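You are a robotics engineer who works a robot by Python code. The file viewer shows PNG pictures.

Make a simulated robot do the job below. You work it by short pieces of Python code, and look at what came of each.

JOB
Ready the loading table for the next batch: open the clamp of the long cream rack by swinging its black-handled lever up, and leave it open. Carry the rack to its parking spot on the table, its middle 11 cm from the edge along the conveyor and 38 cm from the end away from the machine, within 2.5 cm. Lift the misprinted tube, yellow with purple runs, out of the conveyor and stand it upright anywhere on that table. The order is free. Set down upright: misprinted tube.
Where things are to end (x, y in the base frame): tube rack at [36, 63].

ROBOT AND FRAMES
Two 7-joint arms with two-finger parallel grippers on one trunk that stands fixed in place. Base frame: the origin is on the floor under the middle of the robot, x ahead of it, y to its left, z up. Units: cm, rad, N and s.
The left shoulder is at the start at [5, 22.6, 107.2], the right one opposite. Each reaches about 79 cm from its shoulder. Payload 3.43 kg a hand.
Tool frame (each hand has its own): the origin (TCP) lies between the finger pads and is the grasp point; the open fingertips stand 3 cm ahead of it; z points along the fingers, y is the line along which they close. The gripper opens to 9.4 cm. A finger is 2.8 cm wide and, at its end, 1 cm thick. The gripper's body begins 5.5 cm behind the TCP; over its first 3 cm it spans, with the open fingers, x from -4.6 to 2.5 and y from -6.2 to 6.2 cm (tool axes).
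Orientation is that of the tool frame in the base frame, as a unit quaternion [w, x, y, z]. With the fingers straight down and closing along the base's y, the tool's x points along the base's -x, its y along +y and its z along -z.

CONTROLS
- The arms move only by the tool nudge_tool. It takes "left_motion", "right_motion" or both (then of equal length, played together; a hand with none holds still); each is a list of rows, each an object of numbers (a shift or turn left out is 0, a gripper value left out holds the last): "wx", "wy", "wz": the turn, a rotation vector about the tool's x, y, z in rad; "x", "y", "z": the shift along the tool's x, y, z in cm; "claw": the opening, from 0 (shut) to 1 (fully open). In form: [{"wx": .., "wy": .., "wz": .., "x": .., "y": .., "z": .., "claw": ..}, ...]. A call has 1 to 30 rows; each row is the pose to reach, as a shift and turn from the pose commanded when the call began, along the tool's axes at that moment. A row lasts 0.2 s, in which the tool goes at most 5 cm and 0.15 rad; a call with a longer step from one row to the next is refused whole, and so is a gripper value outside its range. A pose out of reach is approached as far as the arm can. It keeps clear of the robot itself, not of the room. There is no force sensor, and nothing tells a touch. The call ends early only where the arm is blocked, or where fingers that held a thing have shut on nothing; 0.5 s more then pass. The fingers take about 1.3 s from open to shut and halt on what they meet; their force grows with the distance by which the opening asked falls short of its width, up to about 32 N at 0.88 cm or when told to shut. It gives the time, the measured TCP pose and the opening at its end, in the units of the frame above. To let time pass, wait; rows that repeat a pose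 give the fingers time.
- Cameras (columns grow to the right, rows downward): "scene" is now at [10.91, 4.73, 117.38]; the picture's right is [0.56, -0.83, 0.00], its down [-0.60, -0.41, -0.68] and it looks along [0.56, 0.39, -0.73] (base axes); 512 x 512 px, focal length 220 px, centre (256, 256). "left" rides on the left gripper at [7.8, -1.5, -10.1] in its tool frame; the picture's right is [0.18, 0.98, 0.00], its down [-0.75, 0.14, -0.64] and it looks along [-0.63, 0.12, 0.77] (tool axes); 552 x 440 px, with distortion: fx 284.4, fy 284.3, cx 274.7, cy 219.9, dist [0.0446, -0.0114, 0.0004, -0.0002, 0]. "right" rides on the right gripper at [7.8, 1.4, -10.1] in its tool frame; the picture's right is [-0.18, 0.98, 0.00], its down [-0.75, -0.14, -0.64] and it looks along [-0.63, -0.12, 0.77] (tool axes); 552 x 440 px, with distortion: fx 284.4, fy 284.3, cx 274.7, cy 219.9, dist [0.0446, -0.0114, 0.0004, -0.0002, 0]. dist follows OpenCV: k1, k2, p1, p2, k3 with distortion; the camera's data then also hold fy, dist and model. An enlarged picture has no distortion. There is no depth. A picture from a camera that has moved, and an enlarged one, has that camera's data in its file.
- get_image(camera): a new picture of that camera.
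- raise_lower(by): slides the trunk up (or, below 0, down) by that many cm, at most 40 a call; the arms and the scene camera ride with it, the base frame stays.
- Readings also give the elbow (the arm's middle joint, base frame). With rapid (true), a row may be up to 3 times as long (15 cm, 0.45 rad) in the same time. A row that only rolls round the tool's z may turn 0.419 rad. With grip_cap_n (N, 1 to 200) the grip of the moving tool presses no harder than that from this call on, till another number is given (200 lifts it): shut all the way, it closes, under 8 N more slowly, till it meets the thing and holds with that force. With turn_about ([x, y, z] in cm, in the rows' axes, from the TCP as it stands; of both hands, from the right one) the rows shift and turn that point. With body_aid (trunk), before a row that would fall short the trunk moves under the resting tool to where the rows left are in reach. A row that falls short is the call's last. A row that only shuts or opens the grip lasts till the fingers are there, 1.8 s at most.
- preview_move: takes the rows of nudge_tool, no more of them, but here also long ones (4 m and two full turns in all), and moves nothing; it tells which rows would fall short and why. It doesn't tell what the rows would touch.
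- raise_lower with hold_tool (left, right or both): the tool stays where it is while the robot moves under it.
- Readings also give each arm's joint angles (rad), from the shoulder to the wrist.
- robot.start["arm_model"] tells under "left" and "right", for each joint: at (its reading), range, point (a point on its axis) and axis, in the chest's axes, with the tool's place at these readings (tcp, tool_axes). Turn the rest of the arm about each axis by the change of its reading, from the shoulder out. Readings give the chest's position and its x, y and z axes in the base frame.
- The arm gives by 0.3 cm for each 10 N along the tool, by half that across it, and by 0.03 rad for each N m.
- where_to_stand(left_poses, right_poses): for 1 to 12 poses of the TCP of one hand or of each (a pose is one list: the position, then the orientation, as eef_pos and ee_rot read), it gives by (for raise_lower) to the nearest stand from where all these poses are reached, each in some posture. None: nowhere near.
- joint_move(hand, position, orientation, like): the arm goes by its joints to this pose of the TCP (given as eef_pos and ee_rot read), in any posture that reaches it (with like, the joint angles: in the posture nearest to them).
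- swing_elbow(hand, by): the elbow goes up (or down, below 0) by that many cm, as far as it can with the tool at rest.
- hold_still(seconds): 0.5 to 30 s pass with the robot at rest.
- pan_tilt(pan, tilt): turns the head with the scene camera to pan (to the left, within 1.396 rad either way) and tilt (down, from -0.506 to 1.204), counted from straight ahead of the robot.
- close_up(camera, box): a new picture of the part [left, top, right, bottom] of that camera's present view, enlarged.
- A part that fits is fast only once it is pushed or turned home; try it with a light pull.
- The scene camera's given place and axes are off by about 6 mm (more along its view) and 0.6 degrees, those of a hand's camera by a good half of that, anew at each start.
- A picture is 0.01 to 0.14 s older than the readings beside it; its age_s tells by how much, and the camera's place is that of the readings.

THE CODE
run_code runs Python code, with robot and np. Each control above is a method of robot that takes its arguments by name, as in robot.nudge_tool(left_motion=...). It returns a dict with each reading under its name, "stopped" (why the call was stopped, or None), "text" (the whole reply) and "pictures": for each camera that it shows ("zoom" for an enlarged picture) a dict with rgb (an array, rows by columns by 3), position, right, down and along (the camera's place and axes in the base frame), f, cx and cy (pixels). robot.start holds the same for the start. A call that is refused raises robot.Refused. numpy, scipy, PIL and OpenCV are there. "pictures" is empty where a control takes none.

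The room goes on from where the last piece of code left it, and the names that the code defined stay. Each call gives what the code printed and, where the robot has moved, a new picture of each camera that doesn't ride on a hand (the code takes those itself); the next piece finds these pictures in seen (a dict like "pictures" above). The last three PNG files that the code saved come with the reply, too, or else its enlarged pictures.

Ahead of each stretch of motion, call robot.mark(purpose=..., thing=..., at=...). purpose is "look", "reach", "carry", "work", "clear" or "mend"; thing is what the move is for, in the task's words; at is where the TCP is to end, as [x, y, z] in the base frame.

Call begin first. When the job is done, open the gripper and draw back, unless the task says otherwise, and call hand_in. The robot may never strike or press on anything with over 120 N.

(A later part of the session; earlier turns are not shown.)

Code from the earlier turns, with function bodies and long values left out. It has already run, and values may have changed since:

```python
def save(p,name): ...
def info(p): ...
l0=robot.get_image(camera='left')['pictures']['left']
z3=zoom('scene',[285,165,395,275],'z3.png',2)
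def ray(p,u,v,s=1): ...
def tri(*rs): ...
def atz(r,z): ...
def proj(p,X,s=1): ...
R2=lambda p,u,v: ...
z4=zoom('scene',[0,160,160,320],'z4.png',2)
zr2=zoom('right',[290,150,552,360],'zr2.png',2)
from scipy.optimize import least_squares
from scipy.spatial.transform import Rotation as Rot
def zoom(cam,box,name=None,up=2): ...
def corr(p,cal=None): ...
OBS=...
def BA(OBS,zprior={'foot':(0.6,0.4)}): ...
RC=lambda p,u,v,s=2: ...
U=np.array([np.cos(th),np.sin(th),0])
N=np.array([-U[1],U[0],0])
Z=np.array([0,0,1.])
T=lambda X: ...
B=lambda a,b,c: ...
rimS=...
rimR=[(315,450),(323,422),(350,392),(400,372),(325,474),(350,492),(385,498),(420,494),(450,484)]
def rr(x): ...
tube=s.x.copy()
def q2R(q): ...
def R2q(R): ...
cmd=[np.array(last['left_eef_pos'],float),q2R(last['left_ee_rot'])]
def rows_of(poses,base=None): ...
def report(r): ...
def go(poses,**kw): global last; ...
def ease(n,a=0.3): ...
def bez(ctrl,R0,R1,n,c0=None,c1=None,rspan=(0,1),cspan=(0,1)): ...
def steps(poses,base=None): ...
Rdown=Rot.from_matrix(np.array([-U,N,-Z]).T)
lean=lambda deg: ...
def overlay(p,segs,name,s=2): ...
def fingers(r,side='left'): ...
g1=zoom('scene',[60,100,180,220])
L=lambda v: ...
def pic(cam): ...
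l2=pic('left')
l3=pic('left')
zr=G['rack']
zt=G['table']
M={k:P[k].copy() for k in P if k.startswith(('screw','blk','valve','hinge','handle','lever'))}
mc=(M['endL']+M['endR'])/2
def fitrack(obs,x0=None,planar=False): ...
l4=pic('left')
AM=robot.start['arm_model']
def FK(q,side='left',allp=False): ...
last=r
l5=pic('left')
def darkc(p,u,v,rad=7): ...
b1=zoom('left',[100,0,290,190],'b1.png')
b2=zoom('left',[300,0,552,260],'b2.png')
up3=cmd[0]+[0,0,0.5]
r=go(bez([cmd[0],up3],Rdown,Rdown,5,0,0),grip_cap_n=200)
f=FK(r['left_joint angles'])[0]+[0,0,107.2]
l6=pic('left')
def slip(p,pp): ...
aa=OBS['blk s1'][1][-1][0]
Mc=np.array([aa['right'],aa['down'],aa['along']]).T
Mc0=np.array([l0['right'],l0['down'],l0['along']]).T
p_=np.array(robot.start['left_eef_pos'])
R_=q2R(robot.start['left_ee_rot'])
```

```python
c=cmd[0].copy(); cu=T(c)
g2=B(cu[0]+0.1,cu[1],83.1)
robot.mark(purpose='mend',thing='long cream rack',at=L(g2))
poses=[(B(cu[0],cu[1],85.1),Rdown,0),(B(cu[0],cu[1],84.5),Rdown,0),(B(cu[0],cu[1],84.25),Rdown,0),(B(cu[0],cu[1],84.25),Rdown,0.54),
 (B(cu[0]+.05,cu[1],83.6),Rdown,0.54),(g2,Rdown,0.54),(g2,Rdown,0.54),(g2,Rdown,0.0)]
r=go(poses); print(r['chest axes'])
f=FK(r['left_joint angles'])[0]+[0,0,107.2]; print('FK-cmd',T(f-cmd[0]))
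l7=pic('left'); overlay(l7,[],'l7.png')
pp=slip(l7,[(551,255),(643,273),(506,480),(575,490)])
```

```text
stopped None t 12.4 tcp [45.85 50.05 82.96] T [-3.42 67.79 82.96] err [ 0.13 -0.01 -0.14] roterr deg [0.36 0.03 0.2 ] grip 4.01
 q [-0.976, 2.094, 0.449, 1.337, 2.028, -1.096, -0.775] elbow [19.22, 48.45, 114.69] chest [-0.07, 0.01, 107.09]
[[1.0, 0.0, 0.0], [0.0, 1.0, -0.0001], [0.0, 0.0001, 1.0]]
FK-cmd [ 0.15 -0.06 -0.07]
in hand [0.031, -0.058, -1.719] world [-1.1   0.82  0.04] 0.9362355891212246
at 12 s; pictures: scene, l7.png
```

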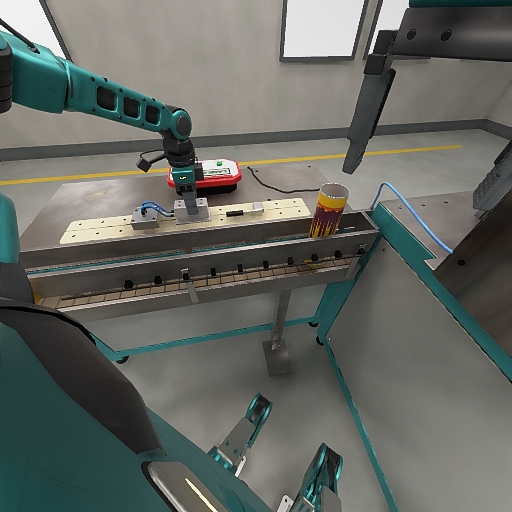

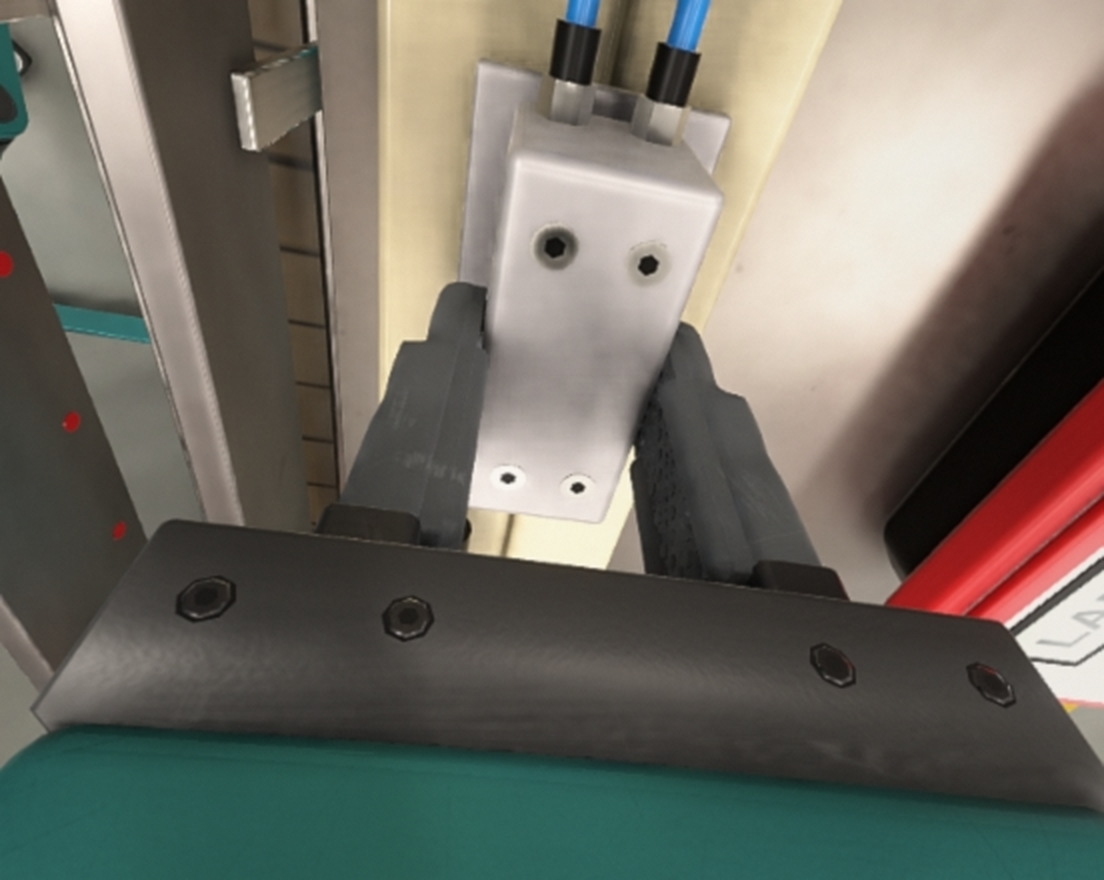

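```python
robot.mark(purpose='carry',thing='long cream rack',at=L(B(-19.65,70.1,83.1)))
r=go(bez([cmd[0],cmd[0]+[0,0,2.2]],Rdown,Rdown,8)); print(r['chest axes'])
f=FK(r['left_joint angles'])[0]+[0,0,107.2]; print('FK-cmd',T(f-cmd[0]))
l8=pic('left'); overlay(l8,[],'l8.png')
pp=slip(l8,[(554,240),(645,258),(508,470),(576,480)])
```

```text
stopped None t 14.5 tcp [45.7  50.06 83.84] T [-3.53 67.69 83.84] err [ 0.02 -0.11 -1.46] roterr deg [-0.24  0.27  0.2 ] grip 4.01
 q [-0.934, 2.084, 0.44, 1.354, 2.018, -1.127, -0.766] elbow [18.42, 48.68, 114.95] chest [0.21, 0.18, 107.15]
[[1.0, 0.0, -0.0022], [0.0, 1.0, -0.0026], [0.0022, 0.0026, 1.0]]
FK-cmd [-0.05 -0.28 -1.15]
in hand [0.025, -0.061, -2.566] world [-1.3   0.69 -0.04] 0.8092200884408385
at 14 s; pictures: scene, l8.png
```

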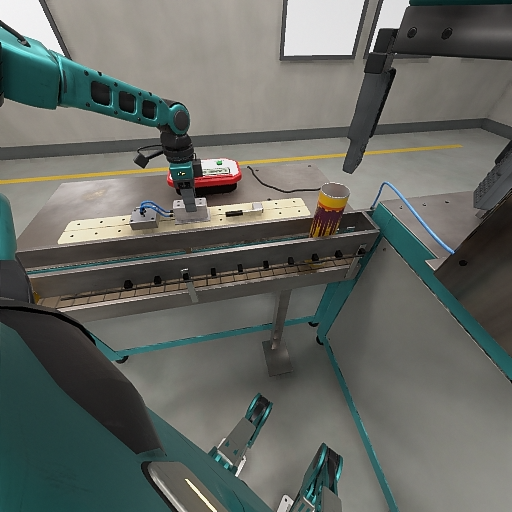

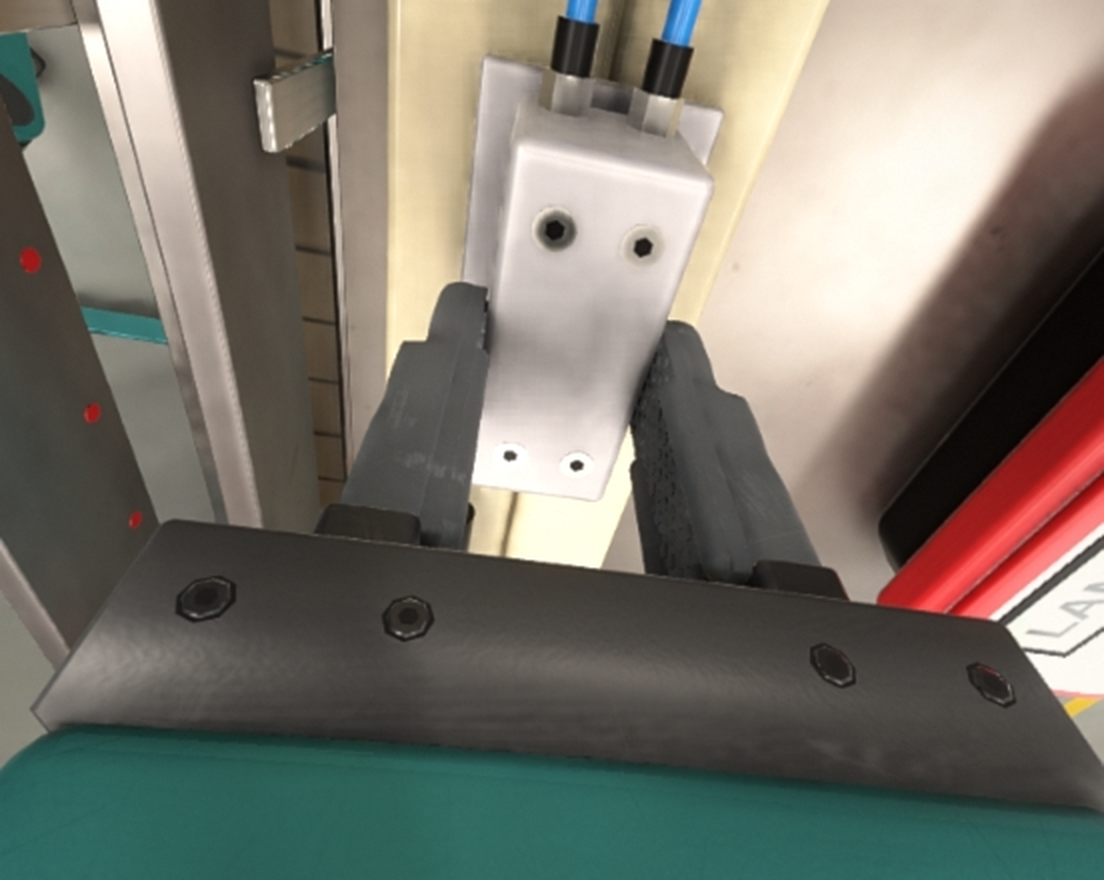

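```python
def autofit(x0,keys=None,boxes=([0,170,110,280],[90,170,190,270],[160,160,260,260],[230,160,330,260]),planar=True,show=None):
    obs=[]
    for bx in boxes:
        z=zoom('scene',bx)
        for k in (keys or [k for k in M if k.startswith('screw')]):
            X=mc+x0[:3]+Rot.from_rotvec(x0[3:]).apply(M[k]-mc); uv=proj(corr(z),X,2)
            if 40<uv[0]<984 and 40<uv[1]<984:
                c=darkc(z,*uv,rad=10); rgb=np.asarray(z['rgb']).astype(float)
                i,j=int(c[1]/2),int(c[0]/2)
                if np.linalg.norm(c-uv)<20 and rgb[i,j].mean()<110 and rgb[i,j-12].mean()>130 and rgb[i,j+12].mean()>130: obs.append((k,z,*c))
    print(sorted({o[0] for o in obs}))
    return fitrack(obs,x0,planar)
xr=autofit(np.r_[B(-1.2,0.75,0),0,0,0])
W=lambda k,x=None: (lambda x:mc+x[:3]+Rot.from_rotvec(x[3:]).apply(M[k]-mc))(xr if x is None else x)
for k in M:
    if k.startswith(('handle','hinge','lever')): print(k,T(W(k)))
print('plate edges',T(atz(RC(b1,548,400),zr)),T(atz(RC(b2,534,260),zr)))
c1=zoom('scene',[222,190,270,238],'c1.png')
```

```text
['screwA far', 'screwA near', 'screwB far', 'screwB near', 'screwC far', 'screwC near', 'screwD far', 'screwD near', 'screwE far', 'screwE near', 'screwF far', 'screwF near']
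shift [-1.36  0.64 -0.  ] rot deg [-0.   -0.01 -0.2 ] rms 0.9 centre [45.52 50.17 77.25] [-3.74 67.64 77.25]
handle tip [ 5.81 65.57 78.66]
handle root [10.8  65.47 78.7 ]
hinge far-left top [14.46 69.61 78.8 ]
hinge far-right top [17.21 69.55 78.81]
hinge near-right top [17.19 66.27 78.8 ]
lever end top [16.52 65.63 79.  ]
plate edges [-5.44 62.57 77.26] [-7.79 72.36 77.26]
at 14 s; pictures: c1.png
```

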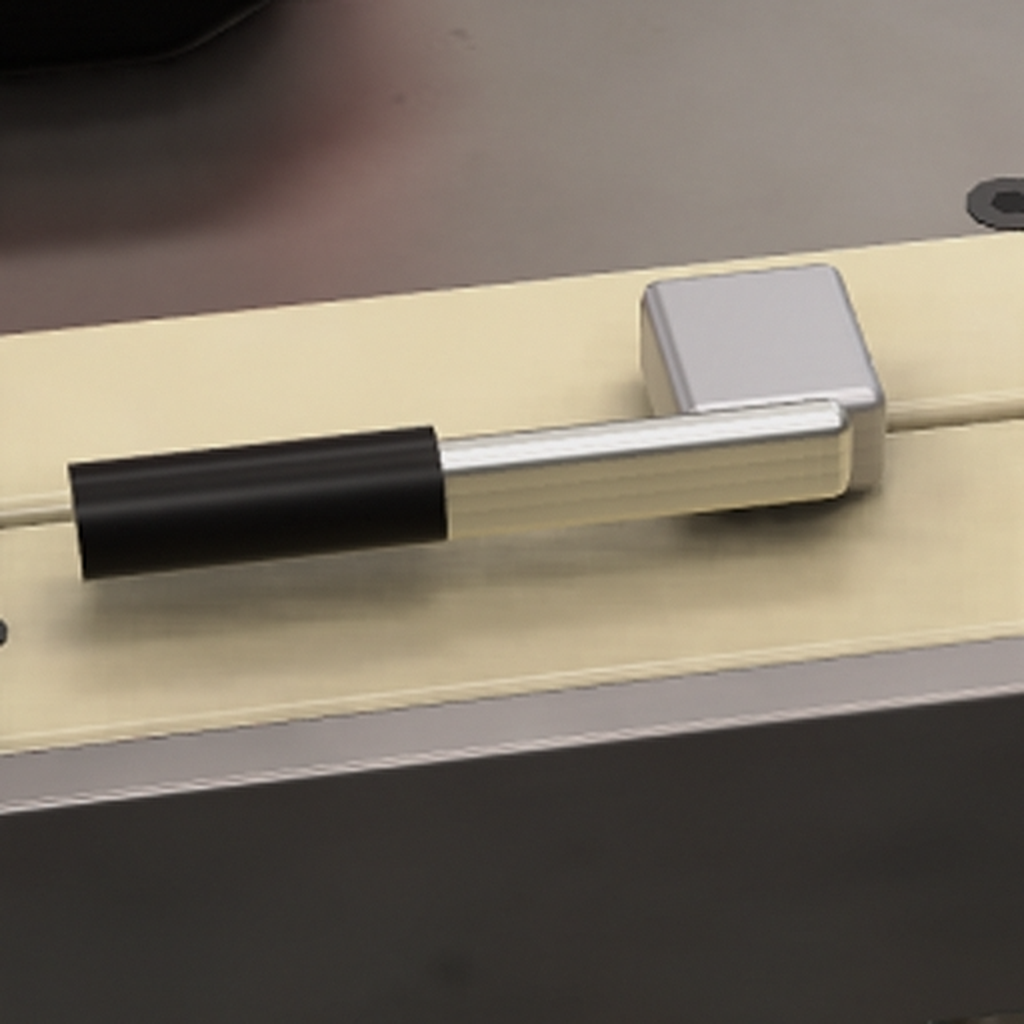

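```python
piv=B(16.0,65.55,78.62); gh=B(7.8,65.55,78.68); Rg=lean(-8); DEP=1.95
def lev(a,rho,dep=DEP):
    Q=Rot.from_rotvec(N*np.radians(a)); R=Q*Rot.from_rotvec(U*np.radians(rho))*Rg
    return (piv+Q.apply(gh-piv)-R.apply([0,0,dep]),R)
SH=np.array([5,22.6,107.2])
rho=lambda a: float(np.interp(a,[0,25,45,60,75,90,110],[0,0,10,23,37,48,60]))
for a in (0,25,45,60,75,90,100,110):
    p,R=lev(a,rho(a)); w=p-R.apply([0,0,19])
    low=[T(p+R.apply(v)) for v in [(-4.6,-6.2,-5.5),(-4.6,6.2,-5.5),(-4.6,-6.2,-11),(-4.6,6.2,-11),(-4.6,0,-19)]]
    print(a,T(p),'wrist',T(w),round(np.linalg.norm(w-SH),1),'low z',np.round([l[2] for l in low],1))
prel=lev(0,0)[0]-Rg.apply([0,0,2.8])
c=T(cmd[0])
ext=[(B(c[0],c[1],86),Rdown),(prel,Rg)]+[lev(a,rho(a)) for a in range(0,111,10)]
print(robot.preview_move(left_motion=rows_of(ext))['text'])
```

```text
0 [ 7.53 65.55 80.61] wrist [ 4.88 65.55 99.43] 49.9 low z [ 86.7  86.7  92.1  92.1 100.1]
25 [ 9.16 65.55 84.  ] wrist [ 14.72  65.55 102.17] 53.8 low z [ 87.9  87.9  93.2  93.2 100.8]
45 [11.4  65.21 86.  ] wrist [ 22.63  61.95 100.97] 55.5 low z [86.8 88.3 91.1 92.7 98.2]
60 [13.36 64.8  86.88] wrist [27.03 57.44 97.82] 55.7 low z [85.2 87.6 88.4 90.8 94.2]
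75 [15.36 64.39 87.22] wrist [29.19 53.06 93.66] 55.3 low z [83.8 85.8 85.7 87.6 89.4]
90 [17.35 64.11 87.09] wrist [29.94 50.13 89.74] 55.3 low z [83.3 83.3 84.1 84.1 85.2]
100 [18.65 63.99 86.76] wrist [30.   48.77 87.44] 55.3 low z [83.3 81.5 83.5 81.7 82.9]
110 [19.86 63.88 86.23] wrist [29.61 47.58 85.5 ] 55.2 low z [83.5 79.8 83.3 79.6 81.1]
left hand would fall short: row 6, 7, 8, 9, 10, 11, 12, 13, 14 (row 6: joint 1, 2 at its end (1 is at the shoulder); short by 1.6 cm and 0.175 rad; another posture of the arm reaches the last pose; with body_aid the robot looks for a place from which the rows are in reach)
at 14 s; pictures: scene
```

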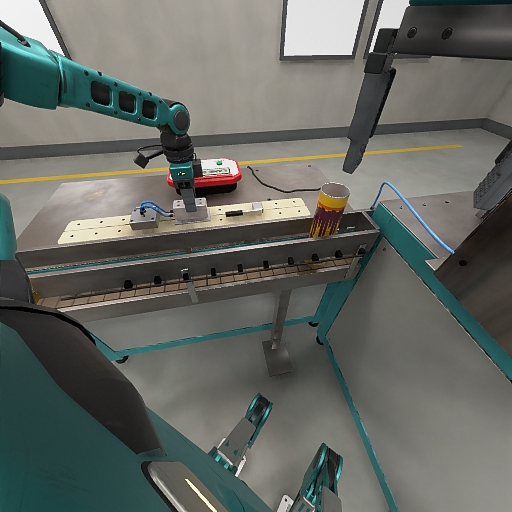

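```python
s=least_squares(rr,tube) if False else None
def rr2(x): return [np.linalg.norm(atz(RC(p,u,v),x[2])[:2]-x[:2])-x[3] for p,Ls in((z3,rimS),(zr2,rimR)) for u,v in Ls]
tube=least_squares(rr2,tube).x; print('tube',tube,T(tube[:3]))
zb=least_squares(lambda z:[np.linalg.norm(atz(RC(z3,u,v),z[0])[:2]-tube[:2])-tube[3] for u,v in [(300,957),(250,950),(350,941),(215,932)]],[66.4]).x[0]; print('bottom',zb)
rng=np.array(AM['left']['range']); CH=np.array([0,0,107.2])
def IK(p,R,q0,wq=0.02):
    def res(q):
        t,Rt=FK(q); return np.r_[t+CH-p,20*(Rt*R.inv()).as_rotvec(),wq*(q-q0)]
    s=least_squares(res,np.clip(q0,rng[:,0]+.03,rng[:,1]-.03),bounds=(rng[:,0]+.02,rng[:,1]-.02)); return s.x,np.abs(s.fun[:6]).max()
side=lambda yaw,tilt: Rot.from_rotvec(Z*np.radians(yaw))*lean(-(90-tilt))
elb=lambda q: T(FK(q,allp=True)[2][3]+CH)
qn=np.array(last['left_joint angles'])
for A,RA in ((B(-2,62,97),side(5,65)),(B(-2,57,100),side(10,55))):
    qa,e=IK(A,RA,qn); print('qa',qa,round(e,3),elb(qa))
    for Bp,RB in ((B(17,46.5,98),side(28,25)),):
        for seed in ([2.0,1.1,-2.0,2.0,2.0,-0.6,-0.7],[1.2,1.1,-1.2,2.0,1.0,-0.6,0.3],[0.5,1.1,-0.5,2.0,1.0,-0.6,0.3],[-0.2,1.1,0.2,2.0,1.0,-0.6,0.3]):
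            qb,e=IK(Bp,RB,np.array(seed)); print(' qb',qb,round(e,3),'elbow',elb(qb))
            print('   ',[np.round(T(FK(qa+(qb-qa)*t)[0]+CH)).tolist() for t in np.linspace(0,1,7)])
```

```text
tube [60.27 15.61 90.67  3.31] [31.22 53.87 90.67]
bottom 66.64160506747736
qa [-0.55  1.62  0.74  1.7   1.86 -1.37 -0.55] 0.0 [-32.16  42.64 108.87]
 qb [ 1.64  1.32 -1.7   2.46  0.49 -0.89  1.26] 0.0 elbow [-26.51  46.46 107.6 ]
    [[-2.0, 62.0, 97.0], [-2.0, 62.0, 94.0], [0.0, 62.0, 93.0], [4.0, 60.0, 92.0], [9.0, 57.0, 93.0], [14.0, 52.0, 96.0], [17.0, 47.0, 98.0]]
 qb [ 1.06  1.29 -1.08  2.46  0.55 -0.97  1.09] 0.0 elbow [-26.49  46.17 103.12]
    [[-2.0, 62.0, 97.0], [-2.0, 62.0, 94.0], [-0.0, 61.0, 93.0], [3.0, 60.0, 92.0], [8.0, 57.0, 93.0], [13.0, 53.0, 95.0], [17.0, 47.0, 98.0]]
 qb [ 0.49  1.05 -0.42  2.46  0.6  -1.15  0.77] 0.0 elbow [-24.51  44.12  94.03]
    [[-2.0, 62.0, 97.0], [-3.0, 62.0, 94.0], [-1.0, 61.0, 92.0], [2.0, 59.0, 91.0], [7.0, 56.0, 91.0], [12.0, 52.0, 94.0], [17.0, 47.0, 98.0]]
 qb [ 0.37  0.82 -0.23  2.46  0.6  -1.28  0.56] 0.0 elbow [-21.59  41.57  88.38]
    [[-2.0, 62.0, 97.0], [-3.0, 61.0, 93.0], [-2.0, 60.0, 91.0], [2.0, 58.0, 89.0], [6.0, 55.0, 90.0], [12.0, 52.0, 93.0], [17.0, 47.0, 98.0]]
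qa [-0.62  1.4   1.02  1.96  1.79 -1.41 -0.33] 0.0 [-34.93  39.76 103.73]
 qb [ 1.64  1.32 -1.7   2.46  0.49 -0.89  1.26] 0.0 elbow [-26.51  46.46 107.6 ]
    [[-2.0, 57.0, 100.0], [1.0, 57.0, 97.0], [5.0, 57.0, 96.0], [9.0, 55.0, 96.0], [13.0, 53.0, 96.0], [16.0, 50.0, 97.0], [17.0, 47.0, 98.0]]
 qb [ 1.06  1.29 -1.08  2.46  0.55 -0.97  1.09] 0.0 elbow [-26.49  46.17 103.12]
    [[-2.0, 57.0, 100.0], [0.0, 57.0, 97.0], [3.0, 57.0, 96.0], [7.0, 56.0, 95.0], [11.0, 54.0, 96.0], [14.0, 51.0, 97.0], [17.0, 47.0, 98.0]]
 qb [ 0.49  1.05 -0.42  2.46  0.6  -1.15  0.77] 0.0 elbow [-24.51  44.12  94.03]
    [[-2.0, 57.0, 100.0], [-1.0, 57.0, 97.0], [1.0, 57.0, 95.0], [4.0, 56.0, 94.0], [8.0, 54.0, 94.0], [13.0, 51.0, 95.0], [17.0, 47.0, 98.0]]
 qb [ 0.37  0.82 -0.23  2.46  0.6  -1.28  0.56] 0.0 elbow [-21.59  41.57  88.38]
    [[-2.0, 57.0, 100.0], [-2.0, 57.0, 97.0], [-0.0, 57.0, 94.0], [3.0, 56.0, 92.0], [7.0, 54.0, 93.0], [12.0, 51.0, 94.0], [17.0, 47.0, 98.0]]
at 14 s; pictures: none, as the robot has not moved
```

```python
Rt=side(28,15); tg=np.array([tube[0],tube[1],86.7])   # point of tube axis in the fingers
tcp_g=tg+Rt.apply([0,0,0.6]); tpre=tcp_g-Rt.apply([0,0,9.0])
c=T(cmd[0]); rel=B(c[0],c[1],83.85)
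print(T(tcp_g),T(tpre))
Rp=side(36,15); tp=B(39.5,67.0,86.7+zt-zb); tcp_p=tp+Rp.apply([0,0,0.6])
for rs in ((0.08,0.7),(0.08,0.85)):
    path=bez([rel,rel+[0,0,14],B(-2,46,96),tpre-Rt.apply([0,0,9]),tpre],Rdown,Rt,20,0.54,1.0,rspan=rs,cspan=(0.0,0.5))
    steps(path,[rel,Rdown])
    ext=path[1::2]+[(tcp_g,Rt),(tcp_g+[0,0,16],Rt),(tcp_p+[0,0,11],Rp),(tcp_p,Rp),(tcp_p-Rp.apply([0,0,9]),Rp),(prel,Rg)]+[lev(a,rho(a)) for a in range(0,111,15)]
    print(robot.preview_move(left_motion=rows_of(ext))['text'])
    q=qn.copy()
    for i,ps in enumerate(ext):
        q,e=IK(ps[0],ps[1],q); print(i+1,T(ps[0]),q,round(e,2),elb(q))
```

```text
[31.73 54.14 86.54] [24.06 50.06 88.87]
rows 20 max step 2.86 0.143
every row is in reach
1 [-3.54 67.7  85.32] [-0.91  2.08  0.44  1.35  2.02 -1.16 -0.78] 0.0 [-21.67  47.28 115.38]
2 [-3.35 66.36 89.06] [-0.72  1.99  0.43  1.46  1.97 -1.2  -0.71] 0.0 [-25.09  45.8  115.75]
3 [-2.28 62.37 92.55] [-0.5   1.64  0.56  1.75  1.73 -1.28 -0.48] 0.0 [-32.02  42.74 109.03]
4 [ 0.12 57.42 94.05] [-0.49  1.34  0.72  2.05  1.55 -1.24 -0.26] 0.0 [-34.77  39.4  101.39]
5 [ 3.77 53.03 94.05] [-0.48  1.14  0.67  2.3   1.32 -1.04 -0.03] 0.0 [-35.36  36.28  96.14]
6 [ 8.47 49.92 93.16] [-0.32  0.86  0.36  2.44  0.88 -0.89  0.15] 0.0 [-32.26  32.97  88.36]
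7 [13.8  48.4  91.79] [-0.15  0.59  0.09  2.41  0.54 -0.85  0.16] 0.0 [-25.98  29.98  82.  ]
8 [19.06 48.47 90.33] [ 0.01  0.45 -0.09  2.29  0.39 -0.88  0.15] 0.0 [-20.36  30.25  79.84]
9 [22.78 49.47 89.26] [ 0.11  0.38 -0.17  2.17  0.33 -0.86  0.13] 0.0 [-16.77  30.79  79.27]
10 [24.06 50.06 88.87] [ 0.15  0.36 -0.19  2.11  0.32 -0.85  0.12] 0.0 [-15.61  31.11  79.26]
11 [31.73 54.14 86.54] [ 0.37  0.25 -0.28  1.75  0.3  -0.71  0.06] 0.0 [-8.81 33.21 80.31]
12 [ 31.73  54.14 102.54] [ 0.7   0.25 -0.25  1.89  0.36 -1.16  0.14] 0.0 [-3.27 38.93 85.75]
13 [ 39.97  67.34 102.66] [ 1.06  0.15 -0.28  1.11  0.31 -0.8   0.05] 0.0 [ 3.69 41.55 94.02]
14 [39.97 67.34 91.66] [ 0.89  0.14 -0.29  1.03  0.3  -0.56  0.03] 0.0 [ 2.04 39.59 89.67]
15 [32.94 62.23 93.99] [ 0.64  0.24 -0.23  1.57  0.26 -0.84  0.11] 0.0 [-3.78 37.83 84.6 ]
16 [ 7.14 65.55 83.38] [ 0.75  0.71 -0.24  1.33  0.86 -1.89 -0.73] 0.0 [-14.29  45.49  91.58]
17 [ 7.53 65.55 80.61] [ 0.72  0.7  -0.25  1.3   0.84 -1.82 -0.75] 0.0 [-14.24  44.92  90.66]
18 [ 8.33 65.55 82.74] [ 0.92  0.65 -0.47  1.18  0.72 -1.99 -0.71] 0.0 [-10.41  46.56  93.58]
19 [ 9.66 65.47 84.58] [ 1.23  0.65 -1.05  1.02  0.93 -1.99 -0.6 ] 0.0 [-7.77 48.53 99.68]
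20 [11.4  65.21 86.  ] [ 1.43  0.53 -1.51  0.9   1.03 -1.99 -0.58] 0.0 [ -3.3   48.19 103.52]
21 [13.36 64.8  86.88] [ 1.51  0.4  -1.83  0.89  1.01 -1.99 -0.63] 0.0 [  0.48  46.84 104.94]
22 [15.36 64.39 87.22] [ 1.52  0.3  -2.04  0.92  0.9  -1.99 -0.74] 0.0 [  3.    45.49 104.84]
23 [17.35 64.11 87.09] [ 1.5   0.22 -2.19  0.93  0.8  -1.97 -0.91] 0.0 [  4.9   44.17 104.07]
24 [19.27 63.93 86.52] [ 1.49  0.16 -2.31  0.93  0.72 -1.93 -1.1 ] 0.0 [  6.23  43.06 103.29]
rows 20 max step 2.86 0.115
every row is in reach
1 [-3.54 67.7  85.32] [-0.91  2.08  0.44  1.35  2.02 -1.16 -0.78] 0.0 [-21.67  47.28 115.38]
2 [-3.35 66.36 89.06] [-0.73  2.    0.42  1.46  1.98 -1.21 -0.71] 0.0 [-24.71  45.91 115.96]
3 [-2.28 62.37 92.55] [-0.48  1.72  0.49  1.72  1.78 -1.28 -0.49] 0.0 [-31.01  43.3  111.13]
4 [ 0.12 57.42 94.05] [-0.43  1.45  0.63  2.01  1.6  -1.3  -0.26] 0.0 [-33.86  40.94 104.16]
5 [ 3.77 53.03 94.05] [-0.43  1.3   0.62  2.24  1.42 -1.14 -0.03] 0.0 [-34.64  39.16 100.22]
6 [ 8.47 49.92 93.16] [-0.28  1.21  0.33  2.39  1.06 -0.95  0.27] 0.0 [-33.64  38.81  96.91]
7 [13.8  48.4  91.79] [-0.05  0.86 -0.01  2.41  0.62 -0.94  0.34] 0.0 [-28.28  36.32  87.35]
8 [19.06 48.47 90.33] [ 0.03  0.59 -0.17  2.29  0.33 -0.83  0.33] 0.0 [-22.52  33.09  81.89]
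9 [22.78 49.47 89.26] [ 0.14  0.51 -0.26  2.17  0.28 -0.82  0.3 ] 0.0 [-18.74  33.56  80.96]
10 [24.06 50.06 88.87] [ 0.18  0.48 -0.28  2.11  0.27 -0.81  0.29] 0.0 [-17.51  33.84  80.85]
11 [31.73 54.14 86.54] [ 0.4   0.35 -0.38  1.75  0.26 -0.68  0.23] 0.0 [-10.33  35.53  81.46]
12 [ 31.73  54.14 102.54] [ 0.73  0.36 -0.35  1.89  0.39 -1.12  0.26] 0.0 [-5.31 41.11 87.1 ]
13 [ 39.97  67.34 102.66] [ 1.08  0.21 -0.39  1.11  0.35 -0.78  0.14] 0.0 [ 2.52 42.72 94.68]
14 [39.97 67.34 91.66] [ 0.91  0.2  -0.4   1.03  0.31 -0.54  0.14] 0.0 [ 1.1  40.7  90.24]
15 [32.94 62.23 93.99] [ 0.67  0.32 -0.33  1.57  0.26 -0.81  0.23] 0.0 [-5.31 39.53 85.53]
16 [ 7.14 65.55 83.38] [ 0.77  0.77 -0.32  1.33  0.94 -1.84 -0.7 ] 0.0 [-15.3   45.97  92.56]
17 [ 7.53 65.55 80.61] [ 0.74  0.75 -0.34  1.3   0.92 -1.78 -0.71] 0.0 [-15.2   45.44  91.64]
18 [ 8.33 65.55 82.74] [ 0.93  0.67 -0.52  1.18  0.77 -1.97 -0.69] 0.0 [-10.81  46.81  94.05]
19 [ 9.66 65.47 84.58] [ 1.23  0.65 -1.05  1.02  0.93 -1.99 -0.6 ] 0.0 [-7.77 48.53 99.68]
20 [11.4  65.21 86.  ] [ 1.43  0.53 -1.51  0.9   1.03 -1.99 -0.58] 0.0 [ -3.3   48.19 103.52]
21 [13.36 64.8  86.88] [ 1.51  0.4  -1.83  0.89  1.01 -1.99 -0.63] 0.0 [  0.48  46.84 104.94]
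22 [15.36 64.39 87.22] [ 1.52  0.3  -2.04  0.92  0.9  -1.99 -0.74] 0.0 [  3.    45.49 104.84]
23 [17.35 64.11 87.09] [ 1.5   0.22 -2.19  0.93  0.8  -1.97 -0.91] 0.0 [  4.9   44.17 104.07]
24 [19.27 63.93 86.52] [ 1.49  0.16 -2.31  0.93  0.72 -1.93 -1.1 ] 0.0 [  6.23  43.06 103.29]
at 14 s; pictures: scene
```

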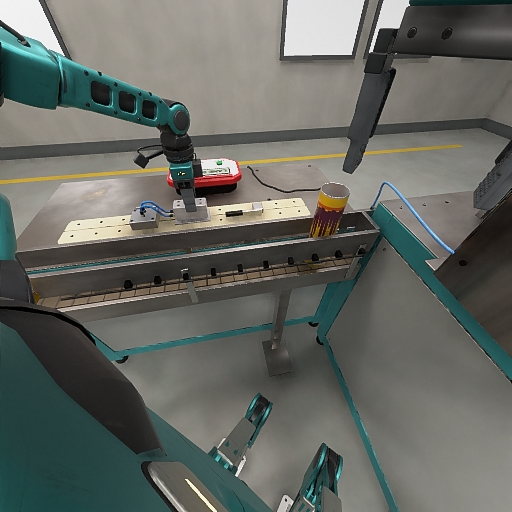

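```python
def atn(r,n):
    o,d=r; return o+d*(n-o@N)/(d@N)
for n in (49,47,45,42):
    print(n,[T(atn(RC(z4,u,v),n)) for u,v in [(263,871),(236,850),(241,921)]])
print('wall bottom',T(atn(RC(z4,300,882),49)),'rail end',T(atn(RC(z4,395,892),46.5)))
y1=zoom('scene',[0,230,100,330])
segs=[[B(-35.5,49,z) for z in (74,80,85,90,95)],[B(-35.5,43,z) for z in (74,80,85,90)]]+[[B(-35.5,49,z)] for z in (80,85,90)]
overlay(y1,segs,'y1.png')
```

```text
49 [array([-39.16,  49.  ,  73.53]), array([-39.17,  49.  ,  74.89]), array([-41.61,  49.  ,  70.85])]
47 [array([-36.82,  47.  ,  75.89]), array([-36.83,  47.  ,  77.17]), array([-39.13,  47.  ,  73.35])]
45 [array([-34.48,  45.  ,  78.25]), array([-34.48,  45.  ,  79.46]), array([-36.66,  45.  ,  75.85])]
42 [array([-30.97,  42.  ,  81.79]), array([-30.97,  42.  ,  82.89]), array([-32.95,  42.  ,  79.61])]
wall bottom [-38.52  49.    72.62] rail end [-33.41  46.5   74.34]
at 14 s; pictures: y1.png
```

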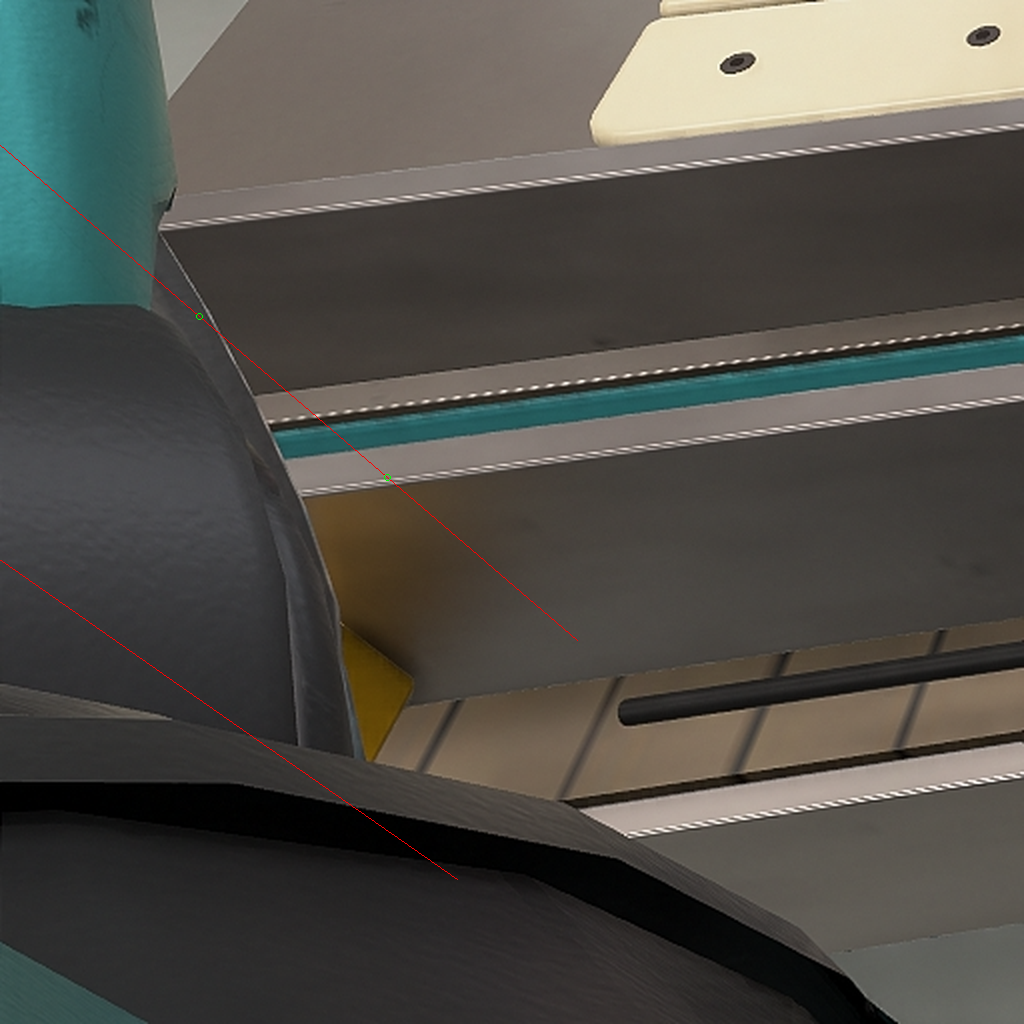

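```python
robot.mark(purpose='clear',thing='long cream rack',at=L(rel))
r=go([(rel+[0,0,0.7],Rdown,0),(rel+[0,0,0.1],Rdown,0),(rel,Rdown,0),(rel,Rdown,0.6)])
robot.mark(purpose='reach',thing='misprinted tube',at=L(tcp_g))
path=bez([rel,rel+[0,0,14],B(-2,46,96),tpre-Rt.apply([0,0,9]),tpre],Rdown,Rt,18,0.6,1.0,rspan=(0.08,0.85),cspan=(0.0,0.5))
steps(path)
print(robot.preview_move(left_motion=rows_of(path))['text'])
r=go(path)
l9=pic('left')
circ=lambda c,z,r=tube[3]:[np.array([c[0]+r*np.cos(a),c[1]+r*np.sin(a),z]) for a in np.linspace(0,2*np.pi,40)]
overlay(l9,[circ(tube,tube[2]),circ(tube,86.7),circ(tube,80),circ(tube,zb)],'l9.png')
a2=zoom('scene',[240,140,400,300],'a2.png')
```

```text
stopped None t 15.9 tcp [45.85 49.99 83.7 ] T [-3.38 67.75 83.7 ] err [ 0.17 -0.05 -0.15] roterr deg [0.11 0.04 0.2 ] grip 5.66
 q [-0.956, 2.091, 0.45, 1.339, 2.028, -1.117, -0.777] elbow [19.05, 48.4, 115.03] chest [-0.06, 0.1, 107.17]
rows 18 max step 3.18 0.128
every row is in reach
stopped None t 19.9 tcp [52.49 17.88 88.96] T [24.14 49.92 88.96] err [ 0.08 -0.14  0.09] roterr deg [0.12 0.04 0.21] grip 9.39
 q [0.187, 0.492, -0.293, 2.117, 0.258, -0.812, 0.311] elbow [12.1, 36.43, 80.97] chest [-0.04, 0.09, 107.19]
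at 20 s; pictures: scene, l9.png, a2.png
```

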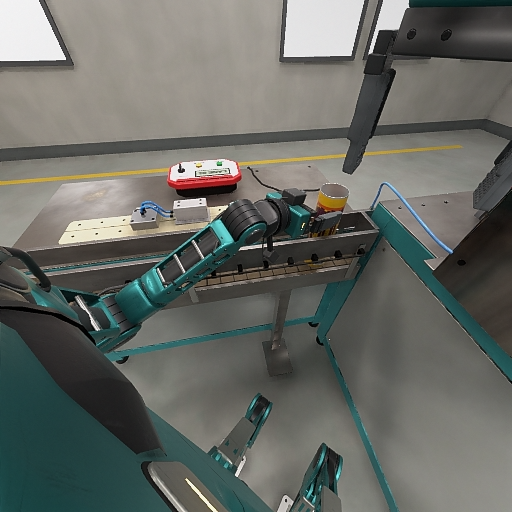

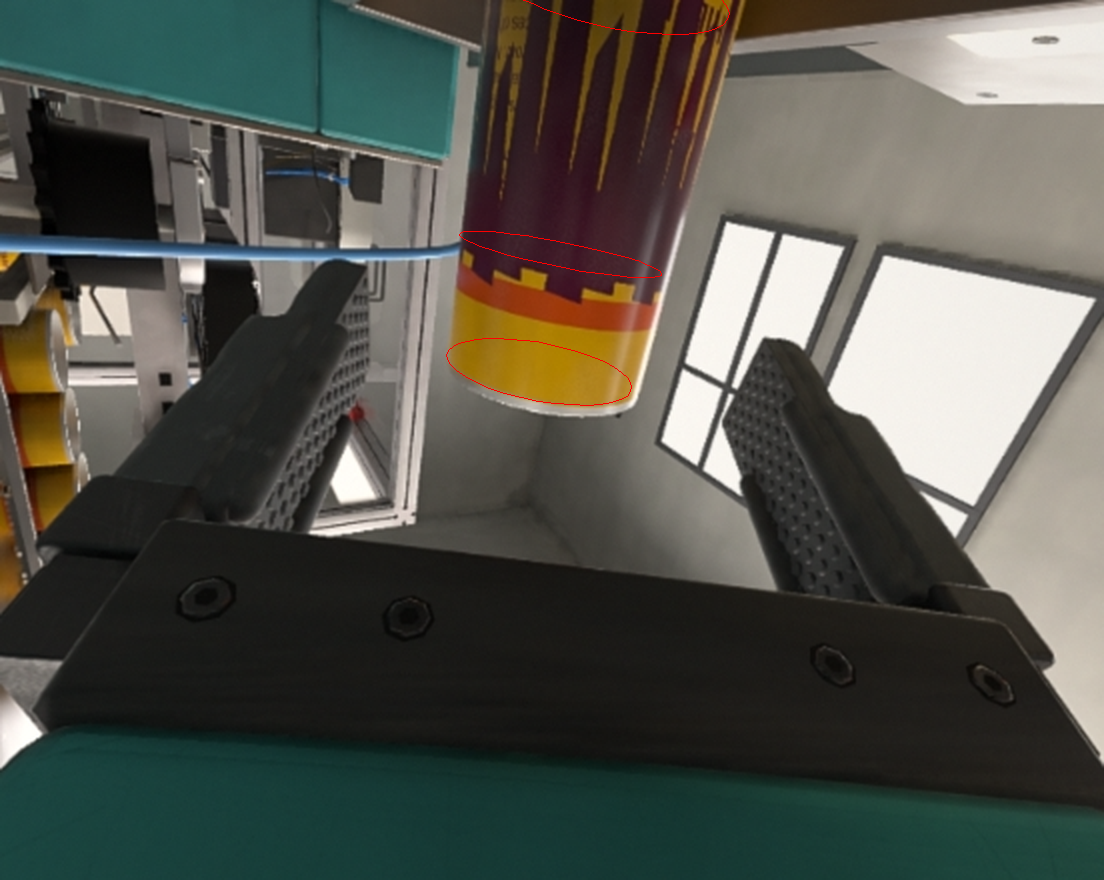

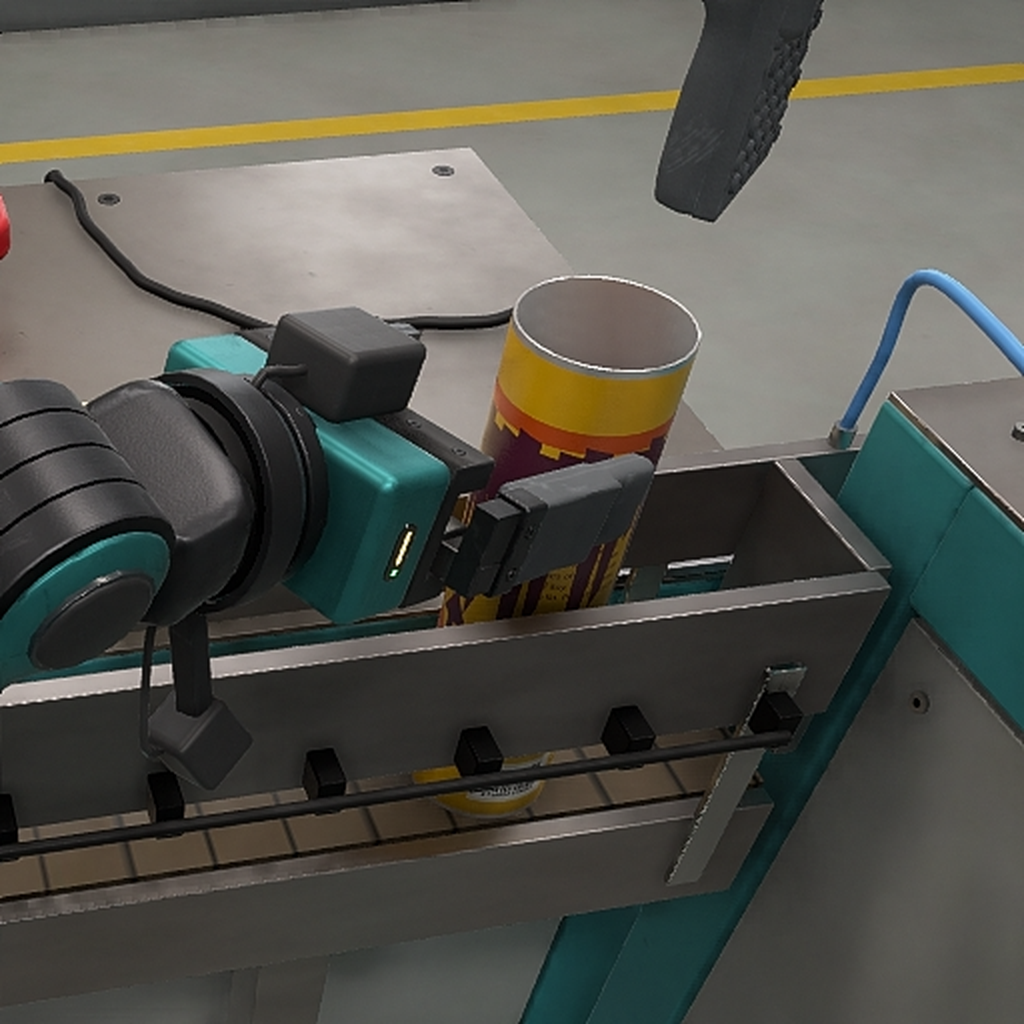

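```python
import itertools
cr=np.array([0.18,0.98,0]);cd=np.array([-0.75,0.14,-0.64]);ca=np.array([-0.63,0.12,0.77]);cp=np.array([7.8,-1.5,-10.1])
ls=np.linspace
camP=np.array([cp+a*cr+b*cd-c*ca for a in ls(-1.7,1.7,4) for b in ls(-1.7,1.7,4) for c in ls(0,3.6,4)])
bodyP=np.array(list(itertools.product(ls(-2.5,2.5,4),ls(-6.2,6.2,8),ls(-11,-5.5,4)))+list(itertools.product([-4.7],ls(-2.5,2.5,3),ls(-11,-7,3)))+[(4.3*np.cos(a),4.3*np.sin(a),z) for a in ls(0,6.28,12) for z in ls(-22,-11,5)])
def fingP(w): return np.array([(x,s*(w/2+t),z) for x in(-1.4,0,1.4) for s in(-1,1) for z in ls(-5,2.9,8) for t in (0,1 if z>1 else 1.6)])
def boxes(du=-1.3,dn=0.7,leverup=False):
    b={'nearwall':(-70,45,49.0,50.0,72,79.8),'farwall':(-70,50,58.1,59.3,72,79.8),'rail':(-35,42,45.5,49,66,77.5),'table':(-58,51,59,108.5,60,71.76),'ctrl':(-15,15,84,104,71,86),'machine':(45,90,-40,57,0,84)}
    for k,v in {'rack':(-37.6,32.8,62.1,71.9,71,77.26),'block':(-6.9,2,65.2,69.3,77,82.4),'valve':(-19,-7,64,70.5,77,83.5),'hinge':(15.7,18.7,64.5,69,77,79.3),'lever':((16.4,18.2,64.2,65.7,78,88.9) if leverup else (7.1,18,64.2,65.7,78,79.4))}.items():
        b[k]=(v[0]+du,v[1]+du,v[2]+dn,v[3]+dn,v[4],v[5])
    return b
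TM=np.array([U,N,Z])
def clear(poses,bx,w=9.4,cyl=None,extra=None,lim=4):
    best={}
    for i,ps in enumerate(poses):
        if len(ps)>2 and ps[2] is not None and ps[2]>0: w=9.4*ps[2]
        parts={'cam':camP,'body':bodyP,'fing':fingP(w)}
        if extra is not None: parts['load']=extra
        for pn,Pt in parts.items():
            X=(ps[0]+ps[1].apply(Pt))@TM.T
            ds={k:np.linalg.norm(np.maximum(0,np.maximum(np.array(v[0::2])-X,X-np.array(v[1::2]))),axis=1).min() for k,v in bx.items()}
            if cyl is not None: ds['tube']=np.hypot(np.maximum(0,np.hypot(X[:,0]-cyl[0],X[:,1]-cyl[1])-3.33),np.maximum(0,X[:,2]-cyl[2])).min()
            for k,d in ds.items():
                if d<best.get((pn,k),(lim,0))[0]: best[(pn,k)]=(round(float(d),2),i+1)
    print(best)
print('path just driven:'); clear(path,boxes(),cyl=T(tube[:3]))
p_=np.array(last['left_eef_pos']);R_=q2R(last['left_ee_rot'])
overlay(a2,[[p_+R_.apply(cp+a*cr+b*cd-c*ca)] for a in(-1.7,1.7) for b in(-1.7,1.7) for c in(0,3.6)],'a2.png')
def res(x):
    o=rr2(x)
    for u,v in [(485,0),(467,190),(450,355),(742,0),(697,180),(640,390)]:
        oo,d=RC(l9,u,v); d2=d[:2]/np.linalg.norm(d[:2]); e=x[:2]-oo[:2]; o.append(2*(abs(e[0]*d2[1]-e[1]*d2[0])-x[3]))
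    return o
s=least_squares(res,tube); print(s.x,T(s.x[:3]),s.fun[-6:]/2); tube2=s.x
Rt2=side(28,20); tg=np.array([tube2[0],tube2[1],88.2]); tcp_g=tg+Rt2.apply([0,0,0.7])
appr=bez([cmd[0],tcp_g],Rt,Rt2,6,1,1); steps(appr); clear(appr,boxes(),cyl=T(tube2[:3])+[0,0,0.3])
```

```text
path just driven:
{('fing', 'block'): (0.65, 1), ('fing', 'valve'): (3.35, 1), ('fing', 'tube'): (3.5, 18)}
[60.43 15.73 90.55  3.38] [31.25 54.07 90.55] [ 0.06  0.02 -0.01  0.02  0.11  0.08]
rows 6 max step 1.9 0.019
{('cam', 'rail'): (3.41, 3), ('fing', 'tube'): (1.33, 4), ('cam', 'nearwall'): (2.2, 6), ('body', 'tube'): (0.99, 6)}
at 20 s; pictures: a2.png
```

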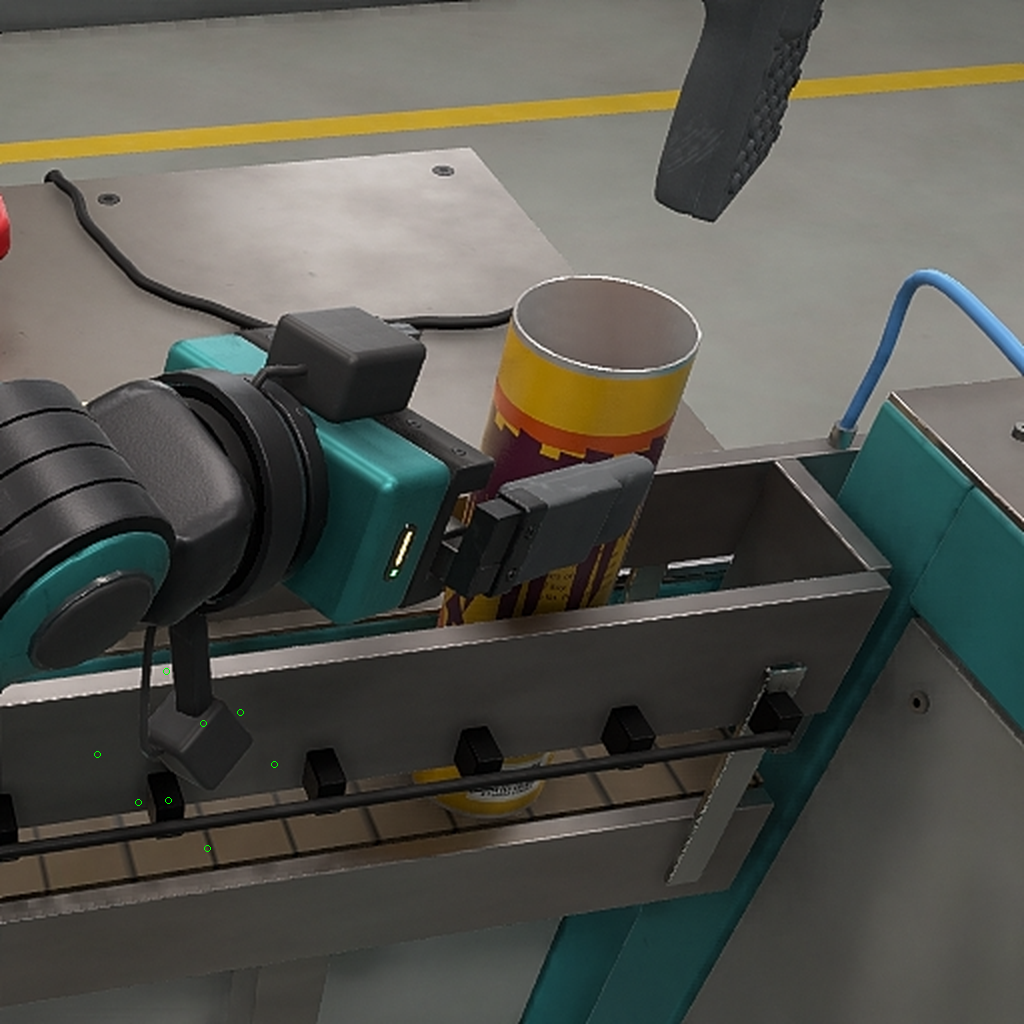

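```python
tg=np.array([tube2[0],tube2[1],87.9]); tcp_g=tg+Rt2.apply([0,0,0.7])
robot.mark(purpose='reach',thing='misprinted tube',at=L(tcp_g))
appr=bez([cmd[0],tcp_g],Rt,Rt2,5,1,1); clear(appr,boxes(),cyl=T(tube2[:3])+[0,0,0.3])
r=go(appr+[(tcp_g,Rt2,0.0)],grip_cap_n=12)
l9=pic('left'); overlay(l9,[],'l9.png')
a2=zoom('scene',[270,150,390,270]); overlay(a2,[circ(tube,tube[2]),circ(tube,zb)],'a2.png')
```

```text
{('cam', 'rail'): (3.21, 3), ('fing', 'tube'): (1.31, 3), ('cam', 'nearwall'): (1.92, 5), ('body', 'tube'): (0.99, 5)}
stopped None t 23.7 tcp [61.04 15.38 87.63] T [31.93 54.25 87.63] err [ 0.1  -0.12 -0.03] roterr deg [ 0.06 -0.33  0.14] grip 6.8
 q [0.473, 0.372, -0.408, 1.765, 0.302, -0.827, 0.25] elbow [19.94, 32.85, 82.49] chest [-0.04, 0.09, 107.19]
at 24 s; pictures: scene, l9.png, a2.png
```

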